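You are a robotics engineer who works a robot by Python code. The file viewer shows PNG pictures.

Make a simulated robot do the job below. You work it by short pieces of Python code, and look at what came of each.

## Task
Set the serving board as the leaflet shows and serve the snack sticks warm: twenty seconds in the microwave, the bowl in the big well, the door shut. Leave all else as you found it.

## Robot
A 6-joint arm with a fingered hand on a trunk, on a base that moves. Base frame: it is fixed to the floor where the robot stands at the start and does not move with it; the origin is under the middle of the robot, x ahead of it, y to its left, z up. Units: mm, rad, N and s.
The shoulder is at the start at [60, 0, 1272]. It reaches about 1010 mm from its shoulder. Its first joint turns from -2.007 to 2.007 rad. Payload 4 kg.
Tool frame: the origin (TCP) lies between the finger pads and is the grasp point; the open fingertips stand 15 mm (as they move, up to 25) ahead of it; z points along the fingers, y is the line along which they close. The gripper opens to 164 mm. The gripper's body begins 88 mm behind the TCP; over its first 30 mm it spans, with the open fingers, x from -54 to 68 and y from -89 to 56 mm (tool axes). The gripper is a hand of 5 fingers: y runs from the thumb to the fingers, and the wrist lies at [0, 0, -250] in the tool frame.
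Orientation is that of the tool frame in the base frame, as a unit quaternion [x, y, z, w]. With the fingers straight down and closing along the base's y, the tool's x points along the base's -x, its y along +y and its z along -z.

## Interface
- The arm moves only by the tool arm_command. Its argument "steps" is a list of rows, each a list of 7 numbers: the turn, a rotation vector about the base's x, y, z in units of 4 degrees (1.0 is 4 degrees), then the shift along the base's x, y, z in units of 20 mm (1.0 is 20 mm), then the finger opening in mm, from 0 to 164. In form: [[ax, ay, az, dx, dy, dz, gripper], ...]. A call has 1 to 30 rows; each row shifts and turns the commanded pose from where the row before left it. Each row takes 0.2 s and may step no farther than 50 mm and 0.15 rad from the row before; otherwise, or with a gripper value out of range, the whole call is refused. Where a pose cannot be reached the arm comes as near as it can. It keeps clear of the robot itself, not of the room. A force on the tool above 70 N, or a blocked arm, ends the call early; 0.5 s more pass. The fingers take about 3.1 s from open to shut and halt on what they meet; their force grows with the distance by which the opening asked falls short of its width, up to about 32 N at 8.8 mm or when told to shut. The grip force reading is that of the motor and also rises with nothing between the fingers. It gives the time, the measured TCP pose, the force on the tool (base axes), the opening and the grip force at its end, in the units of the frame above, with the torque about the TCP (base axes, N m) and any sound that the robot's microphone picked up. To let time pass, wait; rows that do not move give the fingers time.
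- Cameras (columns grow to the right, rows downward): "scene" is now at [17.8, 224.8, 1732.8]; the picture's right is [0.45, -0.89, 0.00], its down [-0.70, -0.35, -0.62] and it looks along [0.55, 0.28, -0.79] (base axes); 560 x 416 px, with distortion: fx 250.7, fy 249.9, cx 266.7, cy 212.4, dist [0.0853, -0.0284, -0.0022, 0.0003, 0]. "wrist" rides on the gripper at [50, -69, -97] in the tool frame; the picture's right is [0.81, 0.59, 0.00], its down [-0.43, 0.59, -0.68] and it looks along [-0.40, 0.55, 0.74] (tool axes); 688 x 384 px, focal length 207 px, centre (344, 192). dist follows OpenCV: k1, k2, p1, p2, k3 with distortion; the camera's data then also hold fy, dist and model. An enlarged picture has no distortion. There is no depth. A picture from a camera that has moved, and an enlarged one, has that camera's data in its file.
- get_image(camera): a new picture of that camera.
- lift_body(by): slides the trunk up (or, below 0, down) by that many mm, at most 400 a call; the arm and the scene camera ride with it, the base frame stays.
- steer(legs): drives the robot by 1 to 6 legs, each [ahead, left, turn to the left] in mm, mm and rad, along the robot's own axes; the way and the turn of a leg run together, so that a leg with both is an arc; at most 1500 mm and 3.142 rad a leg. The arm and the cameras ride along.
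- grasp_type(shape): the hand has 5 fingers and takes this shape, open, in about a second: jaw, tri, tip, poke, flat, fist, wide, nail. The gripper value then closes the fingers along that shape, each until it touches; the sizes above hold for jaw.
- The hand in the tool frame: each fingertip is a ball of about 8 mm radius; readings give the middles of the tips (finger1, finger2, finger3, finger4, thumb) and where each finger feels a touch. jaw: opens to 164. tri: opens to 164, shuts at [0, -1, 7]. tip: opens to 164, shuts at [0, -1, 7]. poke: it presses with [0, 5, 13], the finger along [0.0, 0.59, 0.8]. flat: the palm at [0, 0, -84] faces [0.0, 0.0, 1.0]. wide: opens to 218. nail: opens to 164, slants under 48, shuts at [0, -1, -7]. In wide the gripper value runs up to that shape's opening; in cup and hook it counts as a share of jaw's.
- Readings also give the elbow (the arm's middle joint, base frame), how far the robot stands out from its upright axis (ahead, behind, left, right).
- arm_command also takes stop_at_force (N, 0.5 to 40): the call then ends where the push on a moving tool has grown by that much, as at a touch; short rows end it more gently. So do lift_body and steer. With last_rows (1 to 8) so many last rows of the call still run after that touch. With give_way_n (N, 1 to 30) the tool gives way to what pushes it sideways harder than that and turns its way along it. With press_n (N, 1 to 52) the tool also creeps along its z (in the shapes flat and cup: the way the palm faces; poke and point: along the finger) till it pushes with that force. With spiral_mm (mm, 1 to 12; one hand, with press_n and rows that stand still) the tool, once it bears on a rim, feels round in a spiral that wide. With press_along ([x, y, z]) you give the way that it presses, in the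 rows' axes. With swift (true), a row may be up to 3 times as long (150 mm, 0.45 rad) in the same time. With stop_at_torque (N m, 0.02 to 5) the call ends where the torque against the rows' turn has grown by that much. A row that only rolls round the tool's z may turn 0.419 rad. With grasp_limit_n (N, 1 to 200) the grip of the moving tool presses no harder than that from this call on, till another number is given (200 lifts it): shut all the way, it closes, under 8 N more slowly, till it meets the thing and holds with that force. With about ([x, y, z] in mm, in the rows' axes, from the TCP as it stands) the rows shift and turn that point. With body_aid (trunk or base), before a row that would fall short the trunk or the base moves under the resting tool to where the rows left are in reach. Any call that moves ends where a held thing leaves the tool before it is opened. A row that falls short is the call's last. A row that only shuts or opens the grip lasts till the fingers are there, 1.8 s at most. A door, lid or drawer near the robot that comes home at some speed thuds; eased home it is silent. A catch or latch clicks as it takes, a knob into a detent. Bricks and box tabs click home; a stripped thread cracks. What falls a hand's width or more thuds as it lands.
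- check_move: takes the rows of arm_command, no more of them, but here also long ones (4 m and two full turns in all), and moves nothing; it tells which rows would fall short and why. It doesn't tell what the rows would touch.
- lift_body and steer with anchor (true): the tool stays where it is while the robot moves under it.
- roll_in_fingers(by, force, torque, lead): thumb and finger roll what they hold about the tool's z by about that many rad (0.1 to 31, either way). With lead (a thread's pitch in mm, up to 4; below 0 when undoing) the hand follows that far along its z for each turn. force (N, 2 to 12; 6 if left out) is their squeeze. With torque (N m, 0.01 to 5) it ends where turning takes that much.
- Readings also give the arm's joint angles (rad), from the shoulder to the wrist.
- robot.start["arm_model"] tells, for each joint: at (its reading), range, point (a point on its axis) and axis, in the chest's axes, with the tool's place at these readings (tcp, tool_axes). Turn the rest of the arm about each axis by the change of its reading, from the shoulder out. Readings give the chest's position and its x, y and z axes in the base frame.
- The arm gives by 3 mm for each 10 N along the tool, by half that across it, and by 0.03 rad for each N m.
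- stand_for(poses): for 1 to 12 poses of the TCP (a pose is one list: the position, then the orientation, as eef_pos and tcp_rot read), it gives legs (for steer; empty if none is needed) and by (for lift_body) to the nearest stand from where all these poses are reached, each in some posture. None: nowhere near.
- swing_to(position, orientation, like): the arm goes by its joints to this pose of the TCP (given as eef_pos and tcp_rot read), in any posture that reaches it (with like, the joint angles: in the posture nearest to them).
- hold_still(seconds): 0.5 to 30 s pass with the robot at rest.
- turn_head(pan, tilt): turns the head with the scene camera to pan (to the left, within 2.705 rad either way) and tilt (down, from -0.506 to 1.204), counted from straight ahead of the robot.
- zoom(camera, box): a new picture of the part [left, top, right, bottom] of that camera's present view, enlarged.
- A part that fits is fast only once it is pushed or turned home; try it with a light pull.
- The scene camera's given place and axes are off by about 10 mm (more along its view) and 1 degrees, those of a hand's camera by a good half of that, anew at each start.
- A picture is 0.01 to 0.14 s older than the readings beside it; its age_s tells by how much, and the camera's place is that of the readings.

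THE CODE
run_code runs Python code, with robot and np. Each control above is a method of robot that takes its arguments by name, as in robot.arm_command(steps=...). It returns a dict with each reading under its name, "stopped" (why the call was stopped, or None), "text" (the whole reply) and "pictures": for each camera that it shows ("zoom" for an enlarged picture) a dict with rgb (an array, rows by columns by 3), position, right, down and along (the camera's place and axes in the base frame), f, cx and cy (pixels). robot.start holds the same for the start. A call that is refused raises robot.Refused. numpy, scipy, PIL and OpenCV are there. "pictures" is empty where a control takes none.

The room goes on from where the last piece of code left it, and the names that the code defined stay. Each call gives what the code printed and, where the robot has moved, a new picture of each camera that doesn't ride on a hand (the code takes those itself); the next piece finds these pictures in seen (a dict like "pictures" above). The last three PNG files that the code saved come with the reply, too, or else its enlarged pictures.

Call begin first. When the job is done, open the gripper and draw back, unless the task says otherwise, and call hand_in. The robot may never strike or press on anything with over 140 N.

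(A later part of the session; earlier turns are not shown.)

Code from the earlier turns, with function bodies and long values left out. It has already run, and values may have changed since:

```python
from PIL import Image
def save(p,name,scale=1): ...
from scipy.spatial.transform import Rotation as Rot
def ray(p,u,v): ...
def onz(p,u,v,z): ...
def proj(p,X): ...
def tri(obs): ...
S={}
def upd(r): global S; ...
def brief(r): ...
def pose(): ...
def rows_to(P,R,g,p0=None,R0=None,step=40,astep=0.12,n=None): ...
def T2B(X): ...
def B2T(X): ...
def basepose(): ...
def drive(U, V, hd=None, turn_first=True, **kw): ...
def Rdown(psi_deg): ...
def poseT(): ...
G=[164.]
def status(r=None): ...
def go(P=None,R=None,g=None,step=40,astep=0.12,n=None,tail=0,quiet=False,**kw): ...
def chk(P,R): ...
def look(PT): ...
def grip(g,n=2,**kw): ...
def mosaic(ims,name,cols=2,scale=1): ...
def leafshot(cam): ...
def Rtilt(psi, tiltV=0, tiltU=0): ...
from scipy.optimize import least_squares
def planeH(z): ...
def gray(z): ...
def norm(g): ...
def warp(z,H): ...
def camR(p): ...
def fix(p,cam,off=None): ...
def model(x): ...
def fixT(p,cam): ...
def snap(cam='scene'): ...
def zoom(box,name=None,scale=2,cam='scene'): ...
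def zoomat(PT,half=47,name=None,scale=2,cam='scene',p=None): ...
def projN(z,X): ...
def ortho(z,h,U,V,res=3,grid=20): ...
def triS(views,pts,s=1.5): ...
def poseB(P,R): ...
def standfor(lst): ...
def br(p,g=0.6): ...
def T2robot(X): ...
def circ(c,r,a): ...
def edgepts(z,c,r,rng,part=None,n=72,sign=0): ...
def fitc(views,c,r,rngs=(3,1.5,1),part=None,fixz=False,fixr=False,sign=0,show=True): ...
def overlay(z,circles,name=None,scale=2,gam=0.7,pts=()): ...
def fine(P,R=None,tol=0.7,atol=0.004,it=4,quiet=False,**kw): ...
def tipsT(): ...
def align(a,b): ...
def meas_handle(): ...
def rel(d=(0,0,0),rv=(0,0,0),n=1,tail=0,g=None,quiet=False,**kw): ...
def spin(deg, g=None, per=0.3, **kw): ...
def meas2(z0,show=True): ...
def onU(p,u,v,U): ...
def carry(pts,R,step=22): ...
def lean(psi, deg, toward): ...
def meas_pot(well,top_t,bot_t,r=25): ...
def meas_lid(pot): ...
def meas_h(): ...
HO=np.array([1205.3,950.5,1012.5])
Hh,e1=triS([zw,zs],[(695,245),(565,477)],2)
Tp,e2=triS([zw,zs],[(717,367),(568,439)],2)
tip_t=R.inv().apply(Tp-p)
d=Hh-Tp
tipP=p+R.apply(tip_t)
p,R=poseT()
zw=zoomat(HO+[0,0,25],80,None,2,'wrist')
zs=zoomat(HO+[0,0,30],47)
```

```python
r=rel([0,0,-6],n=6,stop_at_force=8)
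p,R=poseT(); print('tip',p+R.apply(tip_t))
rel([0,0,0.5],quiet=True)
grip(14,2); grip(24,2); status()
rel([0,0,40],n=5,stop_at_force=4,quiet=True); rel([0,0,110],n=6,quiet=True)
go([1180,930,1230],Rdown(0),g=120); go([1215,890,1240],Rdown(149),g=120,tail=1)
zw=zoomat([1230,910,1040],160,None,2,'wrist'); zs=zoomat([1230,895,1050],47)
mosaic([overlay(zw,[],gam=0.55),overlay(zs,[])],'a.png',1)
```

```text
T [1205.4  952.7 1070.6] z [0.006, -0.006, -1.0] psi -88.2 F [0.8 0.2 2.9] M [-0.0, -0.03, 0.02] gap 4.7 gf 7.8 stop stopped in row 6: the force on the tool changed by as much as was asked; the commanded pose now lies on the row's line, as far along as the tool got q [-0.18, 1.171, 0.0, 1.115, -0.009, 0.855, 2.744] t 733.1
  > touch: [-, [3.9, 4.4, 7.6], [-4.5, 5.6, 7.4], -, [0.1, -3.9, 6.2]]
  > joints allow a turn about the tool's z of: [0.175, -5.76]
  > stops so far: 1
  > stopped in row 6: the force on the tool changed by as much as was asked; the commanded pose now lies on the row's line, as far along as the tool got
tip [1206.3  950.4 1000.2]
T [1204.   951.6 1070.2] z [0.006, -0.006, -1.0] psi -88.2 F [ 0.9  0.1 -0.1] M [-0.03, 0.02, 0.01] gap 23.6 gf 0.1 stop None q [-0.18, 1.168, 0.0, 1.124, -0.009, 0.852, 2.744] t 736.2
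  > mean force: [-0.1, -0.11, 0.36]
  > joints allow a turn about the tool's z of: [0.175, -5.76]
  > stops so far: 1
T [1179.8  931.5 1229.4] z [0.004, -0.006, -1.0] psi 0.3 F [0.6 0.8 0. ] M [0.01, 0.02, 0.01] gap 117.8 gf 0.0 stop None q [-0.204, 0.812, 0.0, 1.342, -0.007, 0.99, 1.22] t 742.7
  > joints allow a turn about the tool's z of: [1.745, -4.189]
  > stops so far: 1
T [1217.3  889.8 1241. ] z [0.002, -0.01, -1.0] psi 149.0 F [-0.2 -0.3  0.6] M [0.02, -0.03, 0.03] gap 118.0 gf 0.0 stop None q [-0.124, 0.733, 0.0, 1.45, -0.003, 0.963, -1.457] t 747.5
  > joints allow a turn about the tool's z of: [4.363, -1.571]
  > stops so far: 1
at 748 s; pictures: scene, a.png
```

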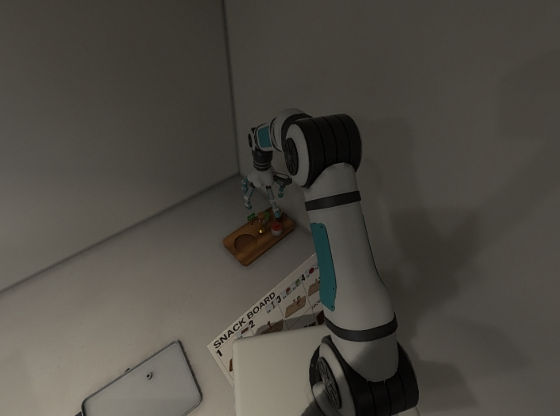

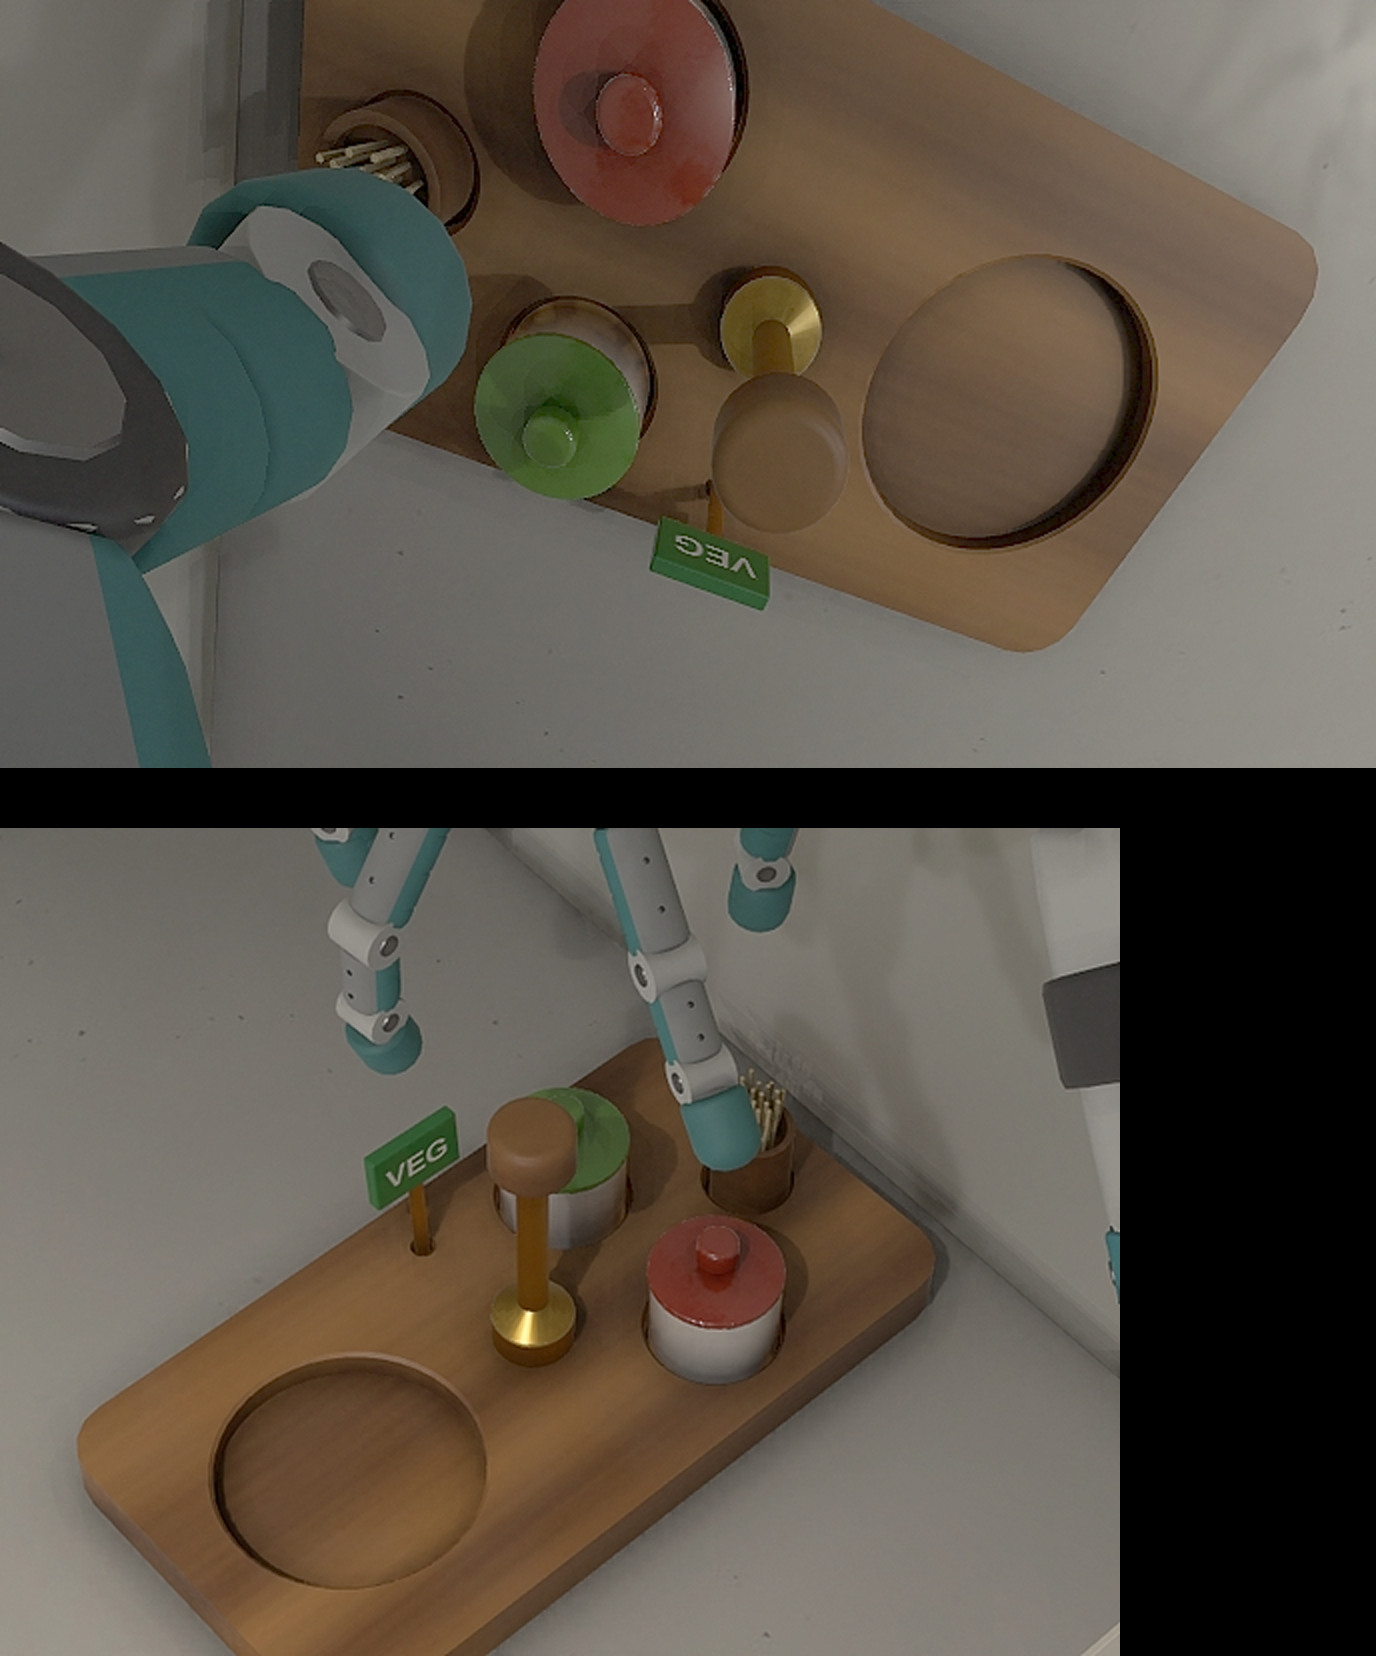

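```python
go([1120,860,1380],Rdown(90)); upd(robot.grasp_type(shape='jaw')); G[0]=164.
go([1130,700,1420],Rdown(70))
r=drive(880,-60,None)
r=drive(50,-150,-0.55)
upd(robot.lift_body(by=-330)); status()
look([-120,560,1130])
sM1=snap(); print(sM1['position'])
```

```text
T [1117.4  859.2 1379.6] z [0.009, 0.005, -1.0] psi 89.4 F [ 0.3 -0.3  0.2] M [-0.03, 0.02, 0.0] gap 118.0 gf 0.0 stop None q [-0.264, 0.387, 0.0, 1.625, -0.003, 1.121, -0.278] t 749.8
  > joints allow a turn about the tool's z of: [3.142, -2.618]
  > stops so far: 1
T [1128.7  700.4 1418.9] z [-0.003, 0.008, -1.0] psi 70.4 F [-0.4 -0.5  0. ] M [-0.02, -0.02, 0.03] gap 163.8 gf 0.1 stop None q [-0.12, -0.035, 0.0, 2.056, 0.005, 1.115, -0.091] t 752.3
  > joints allow a turn about the tool's z of: [2.967, -2.793]
  > stops so far: 1
base [874.3 -66.1  -0.6] None
base [  63.2 -154.7   -0.6] None
T [ 263.4  267.  1090. ] z [-0.001, 0.004, -1.0] psi 70.4 F [-0.7 -0.2  0.8] M [0.01, 0.01, 0.03] gap 163.8 gf 0.0 stop None q [-0.122, -0.035, 0.0, 2.054, 0.003, 1.117, -0.091] t 765.1
  > stops so far: 1
[-121.9  -28.1 1620.3]
at 767 s; pictures: scene
```

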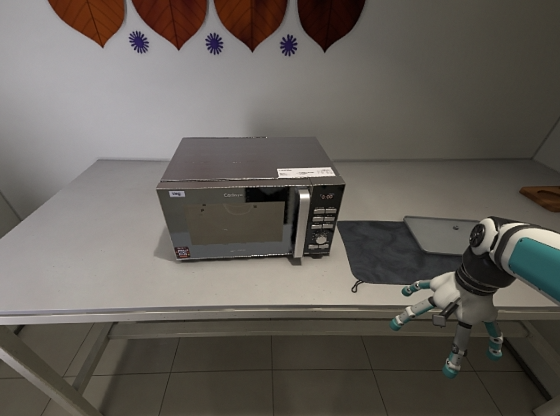

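```python
zM1=zoom([270,180,363,265],'a.png',2.5)
zM1w=zoom([150,170,350,275],'b.png',2.5)
zM1l=zoom([262,145,355,205],'c.png',2.5)
```

```text
at 767 s; pictures: a.png, b.png, c.png
```

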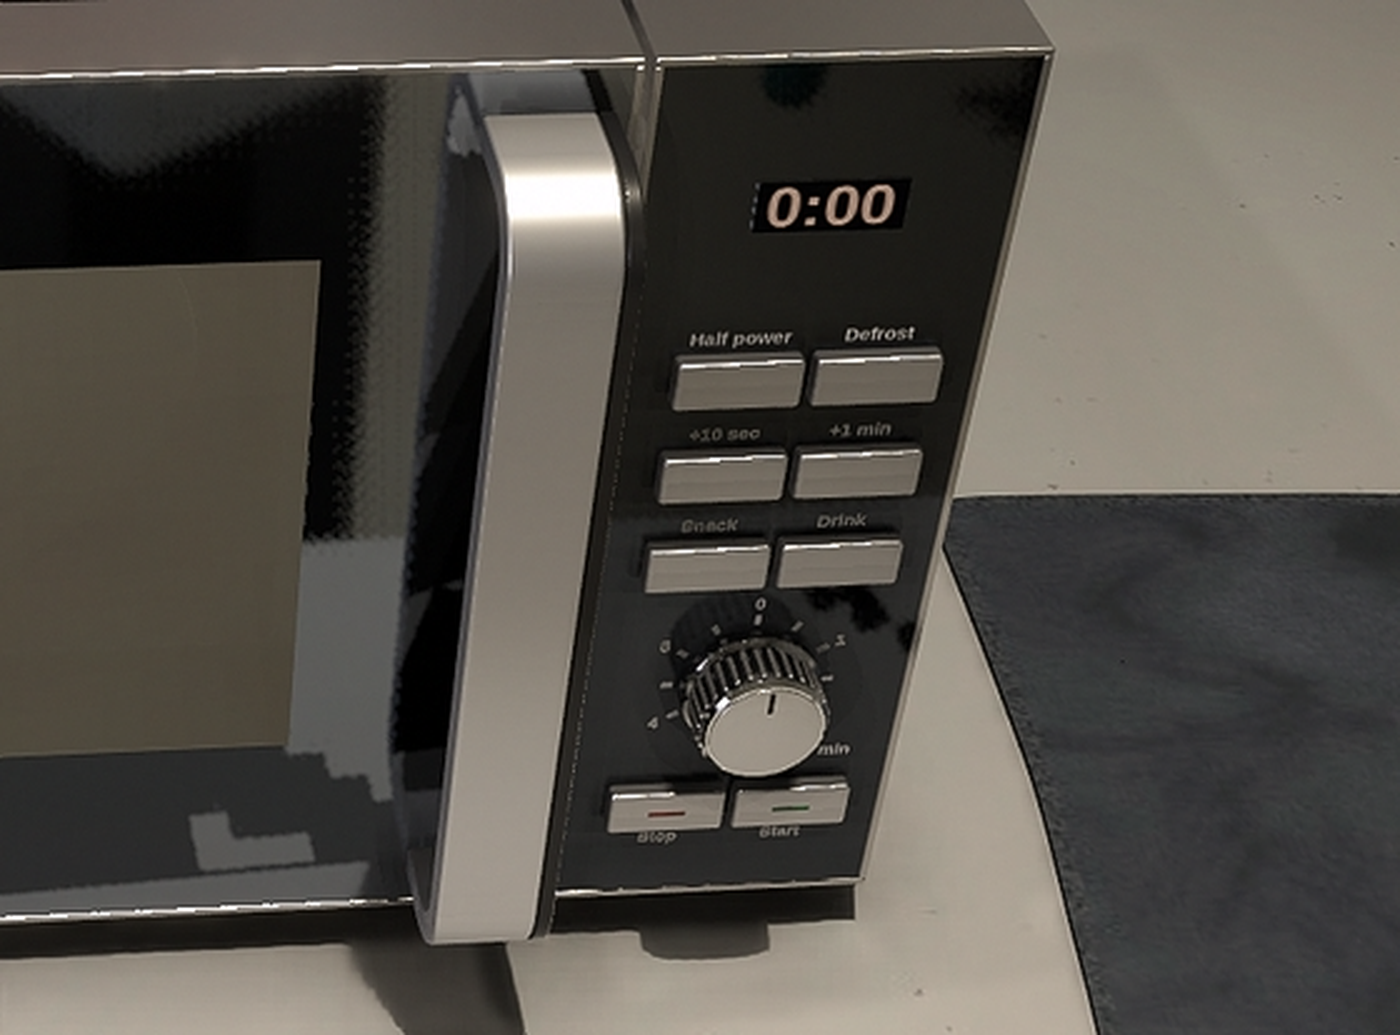

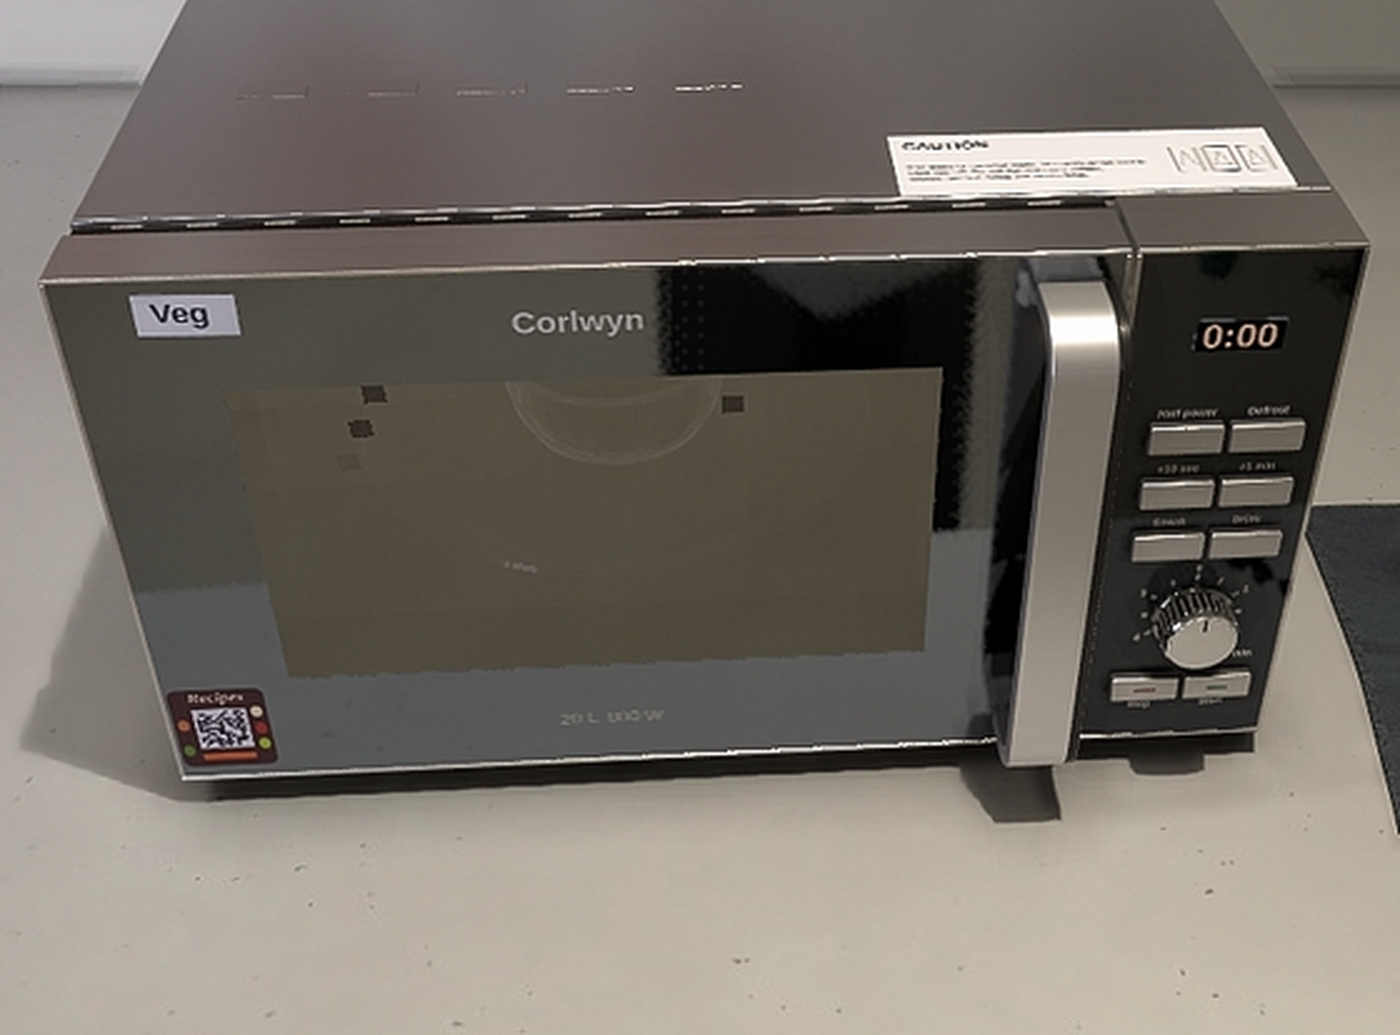

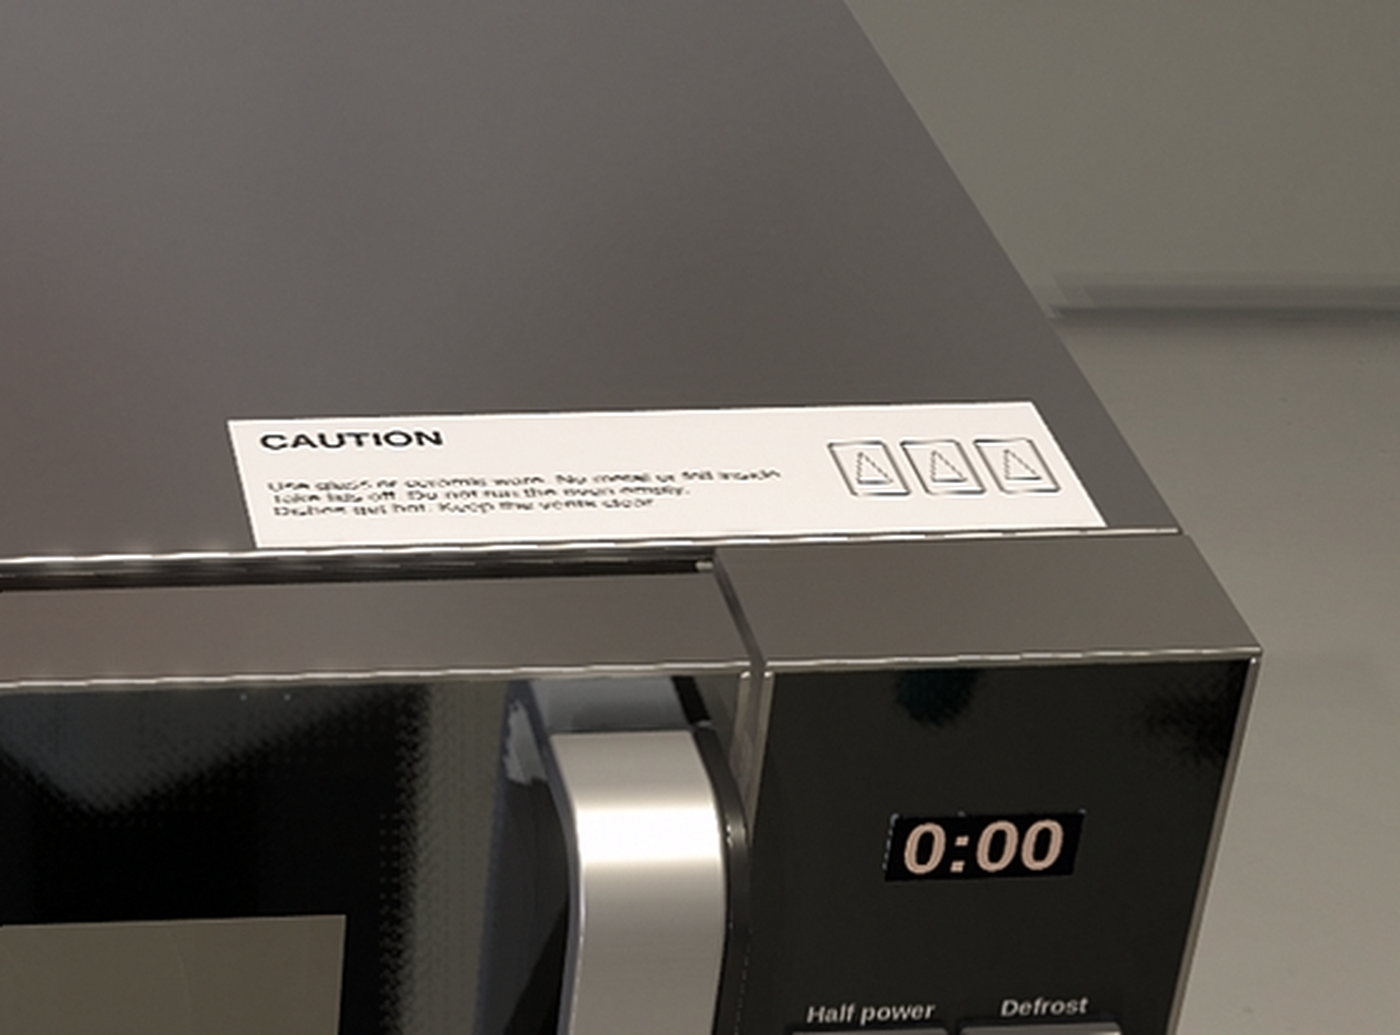

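```python
go([450,100,1090],Rdown(35))
upd(robot.lift_body(by=-380))
look([-120,600,1100])
sM2=snap(); print(sM2['position'])
zM2w=zoomat([-160,700,1070],60,'a.png',2.5)
zM2=zoomat([50,550,1120],62,'b.png',2.5)
```

```text
T [ 451.7   97.7 1089.9] z [-0.005, 0.005, -1.0] psi 34.8 F [ 0.1 -0.2  0.4] M [0.01, -0.01, 0.0] gap 163.8 gf 0.0 stop None q [0.506, -0.026, 0.0, 2.047, 0.009, 1.121, -0.099] t 768.4
  > joints allow a turn about the tool's z of: [2.967, -2.793]
  > stops so far: 1
[-121.1  -21.9 1283.7]
at 775 s; pictures: scene, a.png, b.png
```

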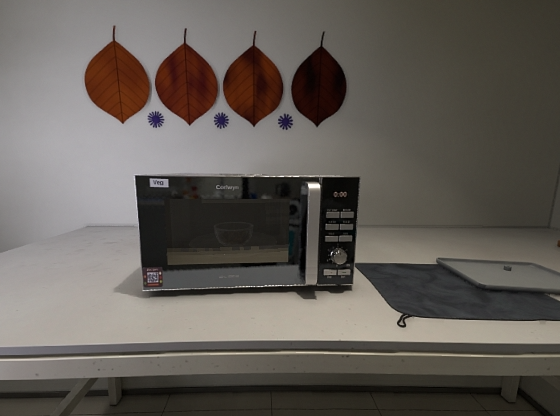

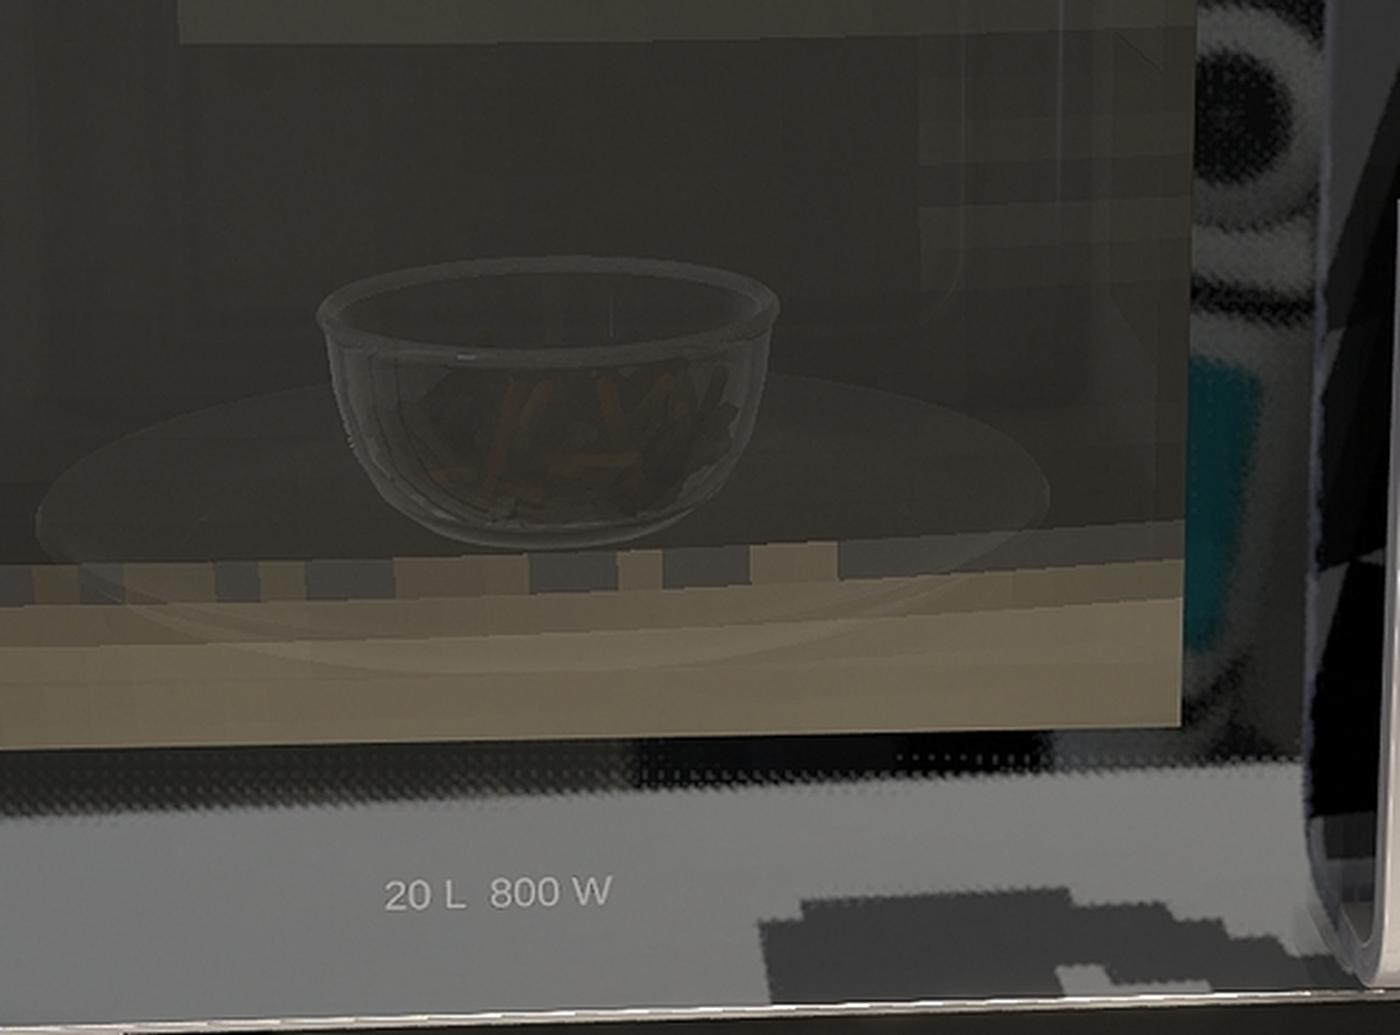

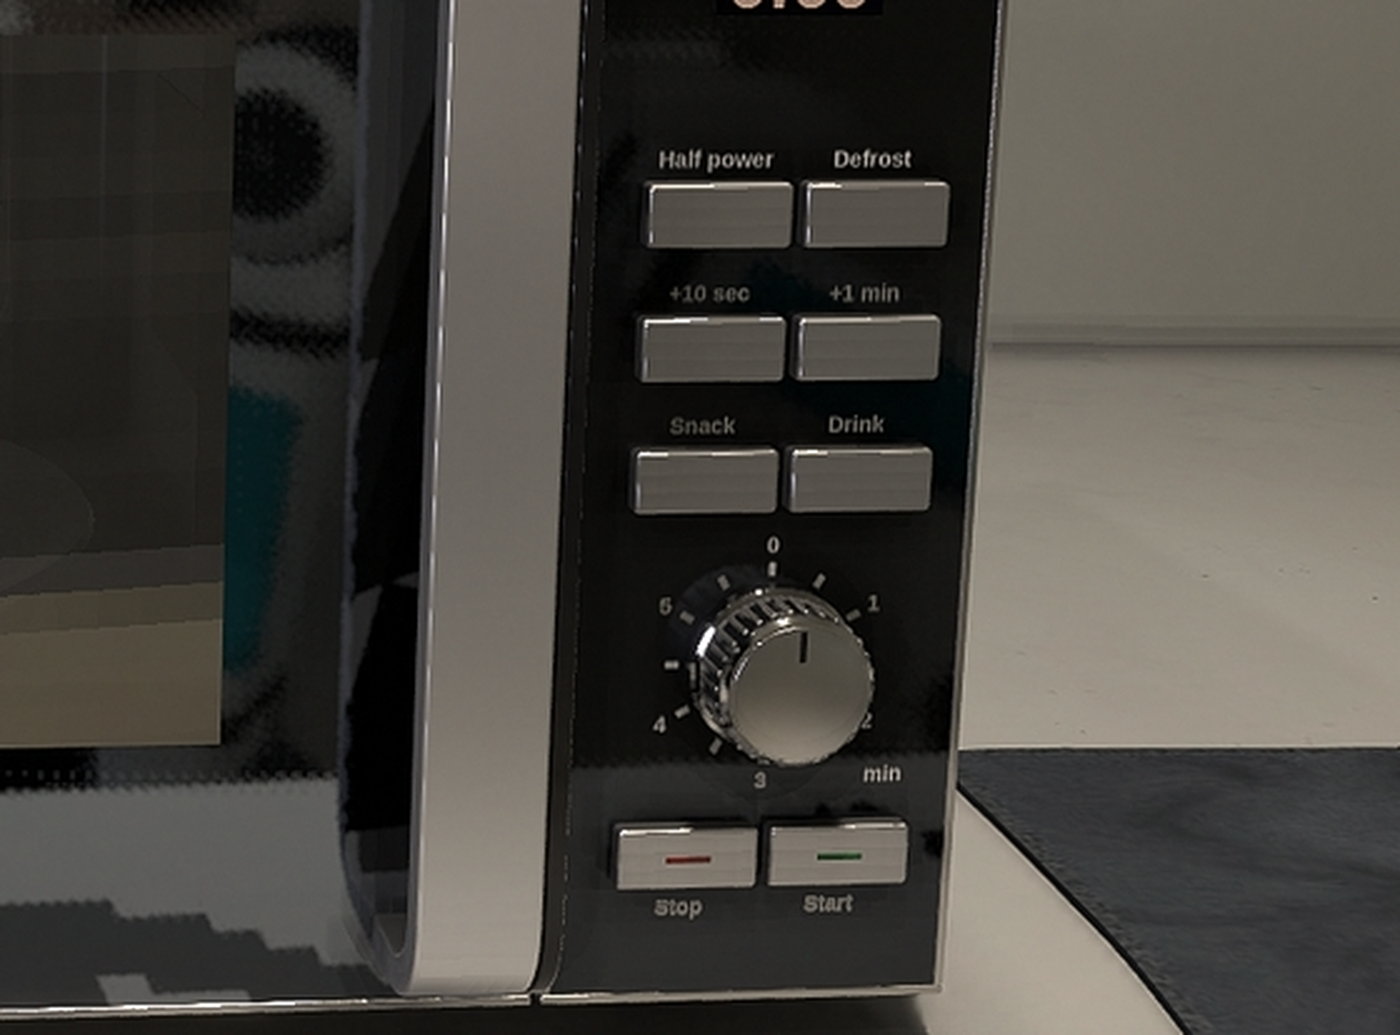

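```python
def enh(z,lo=2,hi=80):
    a=np.asarray(z['rgb']).astype(np.float32); l,h=np.percentile(a,[lo,hi]); return np.clip((a-l)/(h-l),0,1)*255
acc=np.mean([np.asarray(zoomat([-160,740,1080],47)['rgb']).astype(np.float32) for i in range(3)],0)
Image.fromarray(enh({'rgb':acc},1,72).astype(np.uint8)).resize((1400,1035),Image.LANCZOS).save('a.png')
zM2a=zoom([125,160,365,300],'b.png',2.5)
for nm,pp in dict(ten=[(722,479),(712,350)],start=[(790,808),(839,856)],stop=[(666,814),(688,860)],half=[(738,384),(720,216)],drink=[(840,563),(861,480)],knob=[(767,733),(802,694)],panelBR=[(865,880),(941,991)],dialzero=[(761,604),(773,545)],sec=[(726,434),(710,293)]).items():
    print(nm,triS([zM1,zM2],pp,2.5))
```

```text
ten (array([  51.8,  560.7, 1154. ]), [0.1, 0.1])
start (array([  85.7,  561.2, 1040. ]), [0.1, 0.1])
stop (array([  51.7,  559.3, 1040. ]), [0.1, 0.1])
half (array([  52. ,  561.2, 1182.9]), [0.0, 0.0])
drink (array([  86.2,  562.9, 1124.8]), [0.1, 0.1])
knob (array([  70. ,  544.9, 1083. ]), [0.1, 0.1])
panelBR (array([ 113.3,  568.1, 1005. ]), [0.2, 0.2])
dialzero (array([  68.5,  564.6, 1109.8]), [0.2, 0.2])
sec (array([  51.7,  563.7, 1165.7]), [0.2, 0.2])
at 775 s; pictures: a.png, b.png
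```

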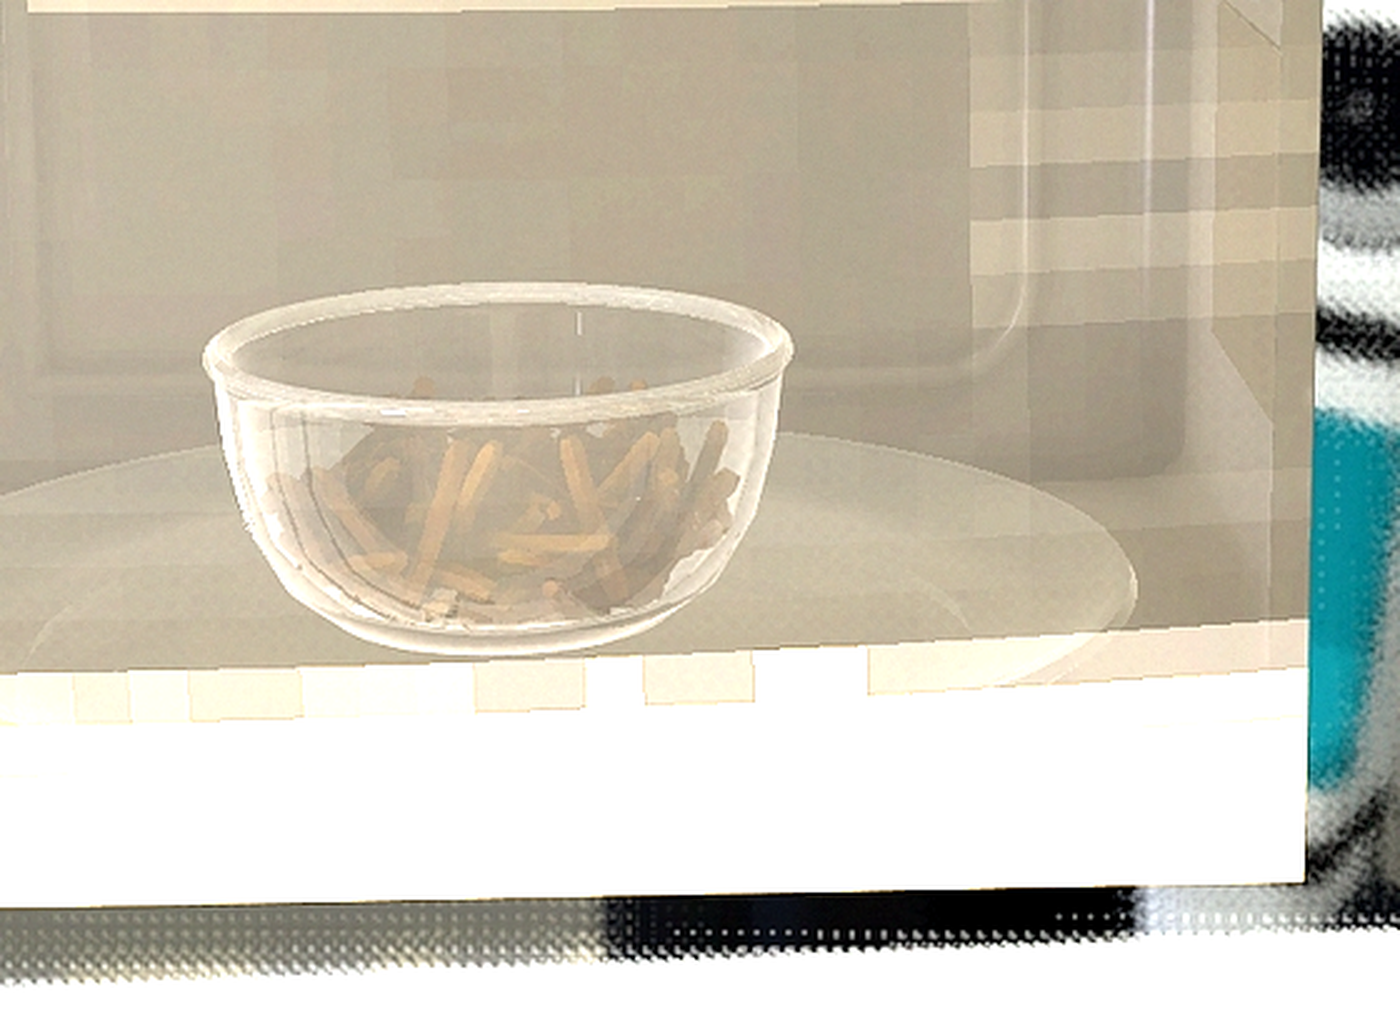

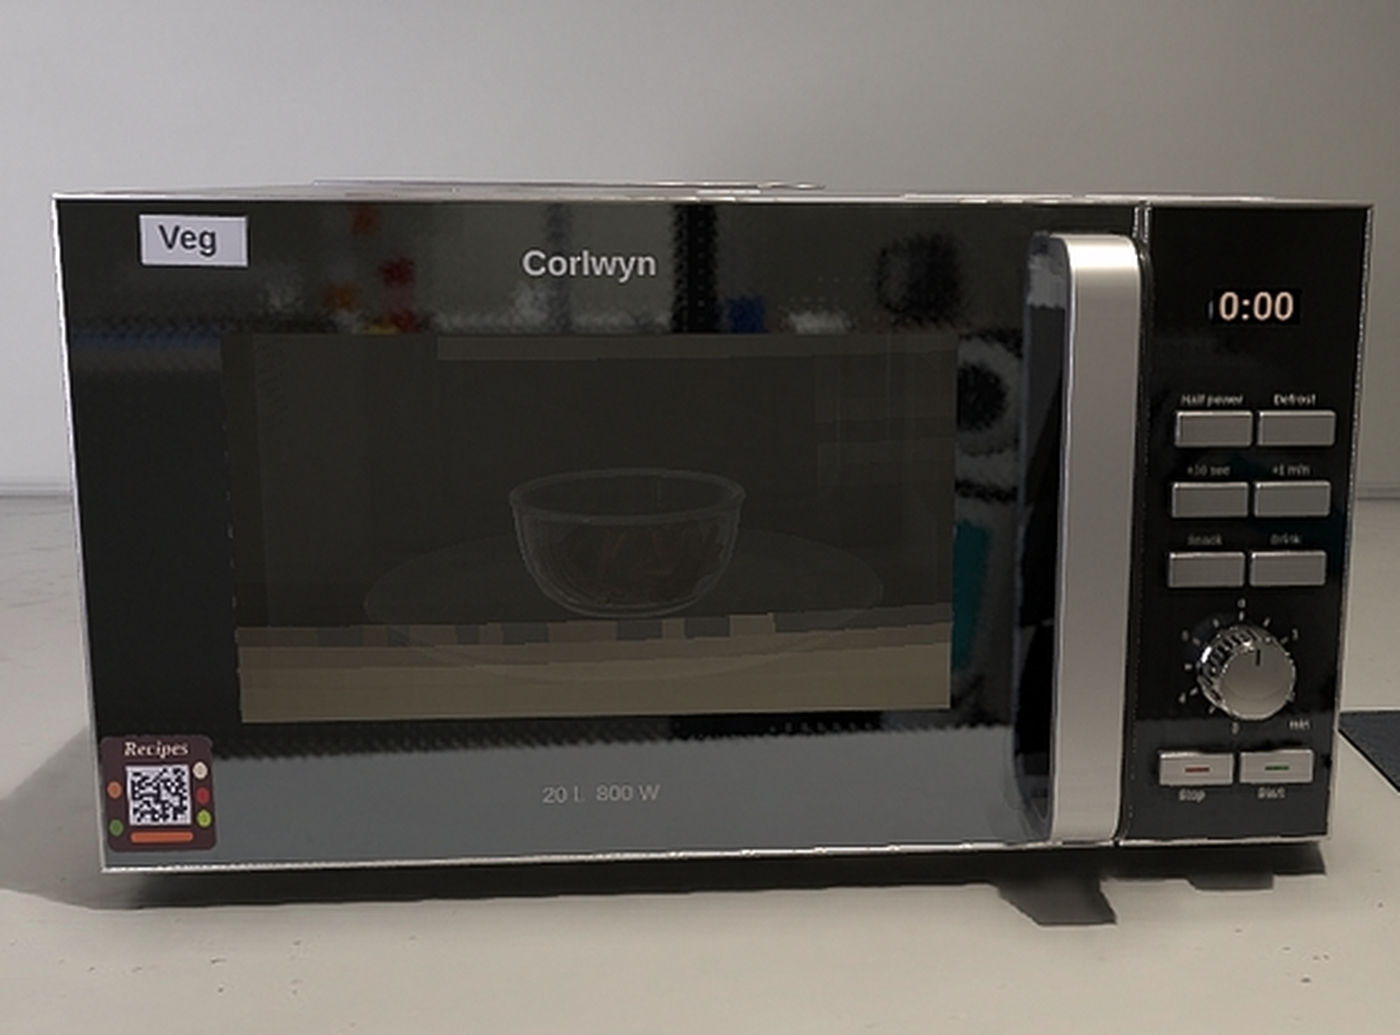

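```python
MW={}
for nm,pp in dict(TL=[(41,281),(53,196)],BL=[(185,778),(104,871)],TR=[(1369,245),(1372,207)],BR=[(1256,730),(1329,835)],doorTR=[(1134,250),(1140,203)],hTL=[(1040,283),(1052,235)],hTR=[(1103,281),(1119,235)],winTR=[(942,367),(957,335)],winBL=[(287,677),(243,722)]).items():
    X,e=triS([zM1w,zM2a],pp,2.5); MW[nm]=X; print(nm,X,e)
print('door top back-left',onz(zM1w,70/2.5,235/2.5,MW['TL'][2]),'body front-left',onz(zM1w,72/2.5,220/2.5,MW['TL'][2]))
print('rim near',triS([zM1w,zM2a],[(615,440),(628,522)],2.5))
for z_ in (1085,1095,1105):
    l=onz(zM2w,318/2.5,318/2.5,z_); r_=onz(zM2w,779/2.5,305/2.5,z_); n=onz(zM2w,548/2.5,364/2.5,z_); f_=onz(zM2w,548/2.5,257/2.5,z_); print(z_,(l+r_)/2,np.linalg.norm(l-r_),np.linalg.norm(n-f_))
AM=robot.start['arm_model']; JI=[0,1,3,4,5,6]
q0=np.array(AM['at']); PT_=np.array(AM['point']); AX=np.array(AM['axis']); RG=np.array(AM['range'])
def fk(q):
    R=np.eye(3); t=np.zeros(3); pts=[]
    for i in JI:
        a=R@AX[i]; a/=np.linalg.norm(a); c=R@PT_[i]+t; pts.append(c)
        M=Rot.from_rotvec(a*(q[i]-q0[i])).as_matrix(); t=M@(t-c)+c; R=M@R
    return R@np.array(AM['tcp'])+t,R@np.array(AM['tool_axes']).T,np.array(pts)
def ik(P,R,stand,qi):
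    U,V,hd,cz=stand; Rc=Rot.from_euler('z',hd+np.pi/2); Pc=Rc.inv().apply(np.array(P,float)-[U,V,cz]); Mc=(Rc.inv()*R)
    def res(x):
        q=np.zeros(7); q[JI]=x; p,M,_=fk(q); return np.r_[p-Pc,(Rot.from_matrix(M)*Mc.inv()).as_rotvec()*300,(x-np.array(qi)[JI])*0.05]
    s=least_squares(res,np.clip(np.array(qi)[JI],RG[JI,0]+1e-3,RG[JI,1]-1e-3),bounds=(RG[JI,0],RG[JI,1]))
    q=np.zeros(7); q[JI]=s.x; pts=Rc.apply(fk(q)[2])+[U,V,cz]
    return q,float(np.linalg.norm(s.fun[:6])),pts
def mystand(): return (*basepose(),S['chest position'][2])
p,R=poseT(); q,e,pts=ik(p,R,mystand(),S['joint angles']); print(np.round(q,3).tolist(),S['joint angles'],e,mystand())
r=upd(robot.grasp_type(shape='poke')); print(r['fingertips'],r['finger_gap'])
look(p+[0,0,50]); zoomat(p+[0,0,50],60,'a.png',2);
```

```text
TL [-390.4  542.3 1272.5] [0.2, 0.2]
BL [-390.   541.8 1006.5] [0.2, 0.2]
TR [ 112.9  568.8 1271.4] [0.0, 0.0]
BR [ 109.9  563.3 1009.2] [0.2, 0.2]
doorTR [  19.4  563.7 1272.4] [0.4, 0.4]
hTL [ -15.9  559.9 1259.8] [0.0, 0.0]
hTR [   9.6  560.8 1260. ] [0.9, 0.9]
winTR [ -52.   560.2 1220.5] [0.2, 0.2]
winBL [-333.6  544.7 1067.4] [0.4, 0.4]
door top back-left [-389.5  575.6 1272.5] body front-left [-392.3  587.3 1272.5]
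rim near (array([-191.8,  640.2, 1125.7]), [1.1, 1.1])
1085 [-214.9  877.6 1085. ] 143.79226175275798 158.0680746093922
1095 [-210.2  832.3 1095. ] 136.55491958386946 150.11220321561302
1105 [-205.5  787.  1105. ] 129.31757741498092 142.15633182183387
[0.5, -0.025, 0.0, 2.053, -0.003, 1.113, -0.092] [0.501, -0.024, 0.0, 2.051, 0.002, 1.114, -0.094] 8.097069920245965e-08 (np.float64(63.220478511231164), np.float64(-154.81857477967864), -0.5507963267948965, 749.4)
[[23.5, -6.9, -27.5], [13.8, 18.9, -31.1], [-15.2, 20.3, -28.0], [-22.7, -6.5, -28.4], [0.0, 1.8, 5.8]] 0.0
at 778 s; pictures: scene, a.png
```

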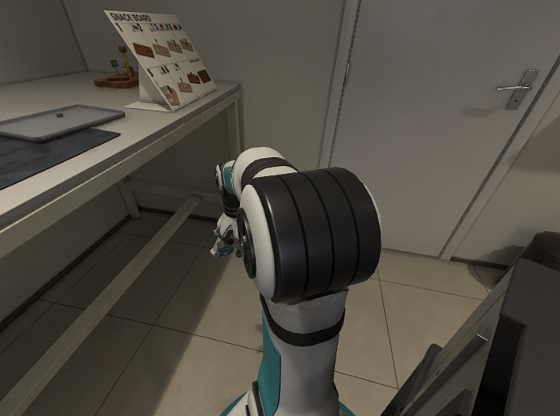

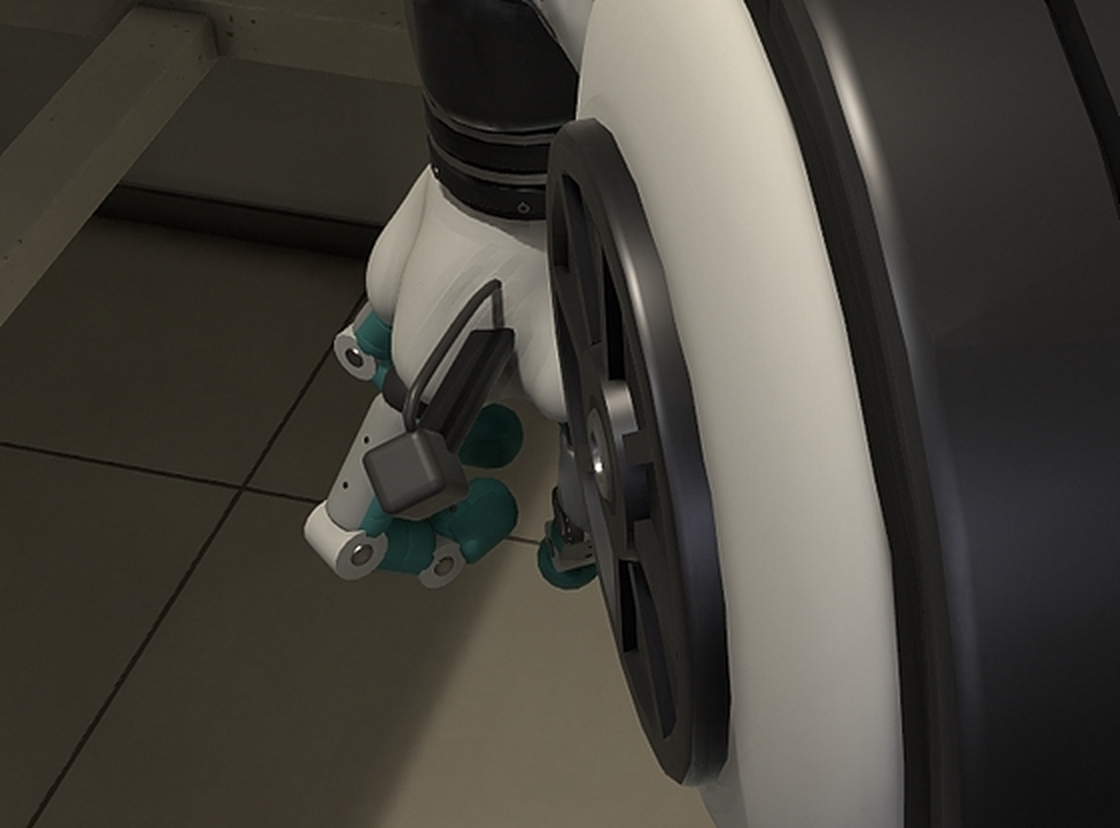

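```python
MO=np.array([-390.2,542.0,0]); RM=Rot.from_euler('z',np.radians(3.0))
def M2T(X): return MO+RM.apply(np.array(X,float))
def T2M(X): return RM.inv().apply(np.array(X,float)-MO)
def Rfwd(pitch,yaw=0,roll=0):
    # microwave frame: z points into the front, pitched down, yawed to the left; roll 0 = thumb down, +90 = thumb left
    B=Rot.from_matrix(np.c_[[-1,0,0],[0,0,1],[0,1,0]])
    return RM*Rot.from_euler('z',np.radians(yaw))*Rot.from_euler('x',np.radians(-pitch))*B*Rot.from_euler('z',np.radians(roll))
print(Rfwd(0,0,90).as_matrix().round(2).tolist())
upd(robot.lift_body(by=400)); upd(robot.lift_body(by=150))
go([250,300,1260],Rdown(90))
upd(robot.grasp_type(shape='tri')); G[0]=164.
go([170,440,1250],lean(190,25,150),tail=1)
look([0,540,1150])
w=snap('wrist'); save(w,'a.png',2); zh1=zoomat([0,540,1150],120,'b.png',2,'wrist',w)
print(mystand())
```

```text
[[-0.0, 1.0, -0.05], [-0.0, 0.05, 1.0], [1.0, 0.0, 0.0]]
T [ 249.1  299.9 1259.3] z [0.003, -0.003, -1.0] psi 90.1 F [ 0.7 -0.9 -0.6] M [0.06, 0.03, 0.04] gap 0.0 gf 0.1 stop None q [-0.185, 0.033, 0.0, 1.977, -0.002, 1.131, -0.367] t 787.8
  > joints allow a turn about the tool's z of: [3.316, -2.618]
  > stops so far: 1
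T [ 168.6  441.4 1249. ] z [-0.369, 0.207, -0.906] psi -167.0 F [0.1 0.7 0.6] M [0.04, 0.02, -0.01] gap 163.8 gf 0.0 stop None q [-0.223, 0.297, 0.0, 1.733, 0.494, 1.077, -2.307] t 792.1
  > joints allow a turn about the tool's z of: [5.236, -0.698]
  > stops so far: 1
(np.float64(63.220478511231164), np.float64(-154.81857477967864), -0.5507963267948965, 1294.6)
at 794 s; pictures: scene, a.png, b.png
```

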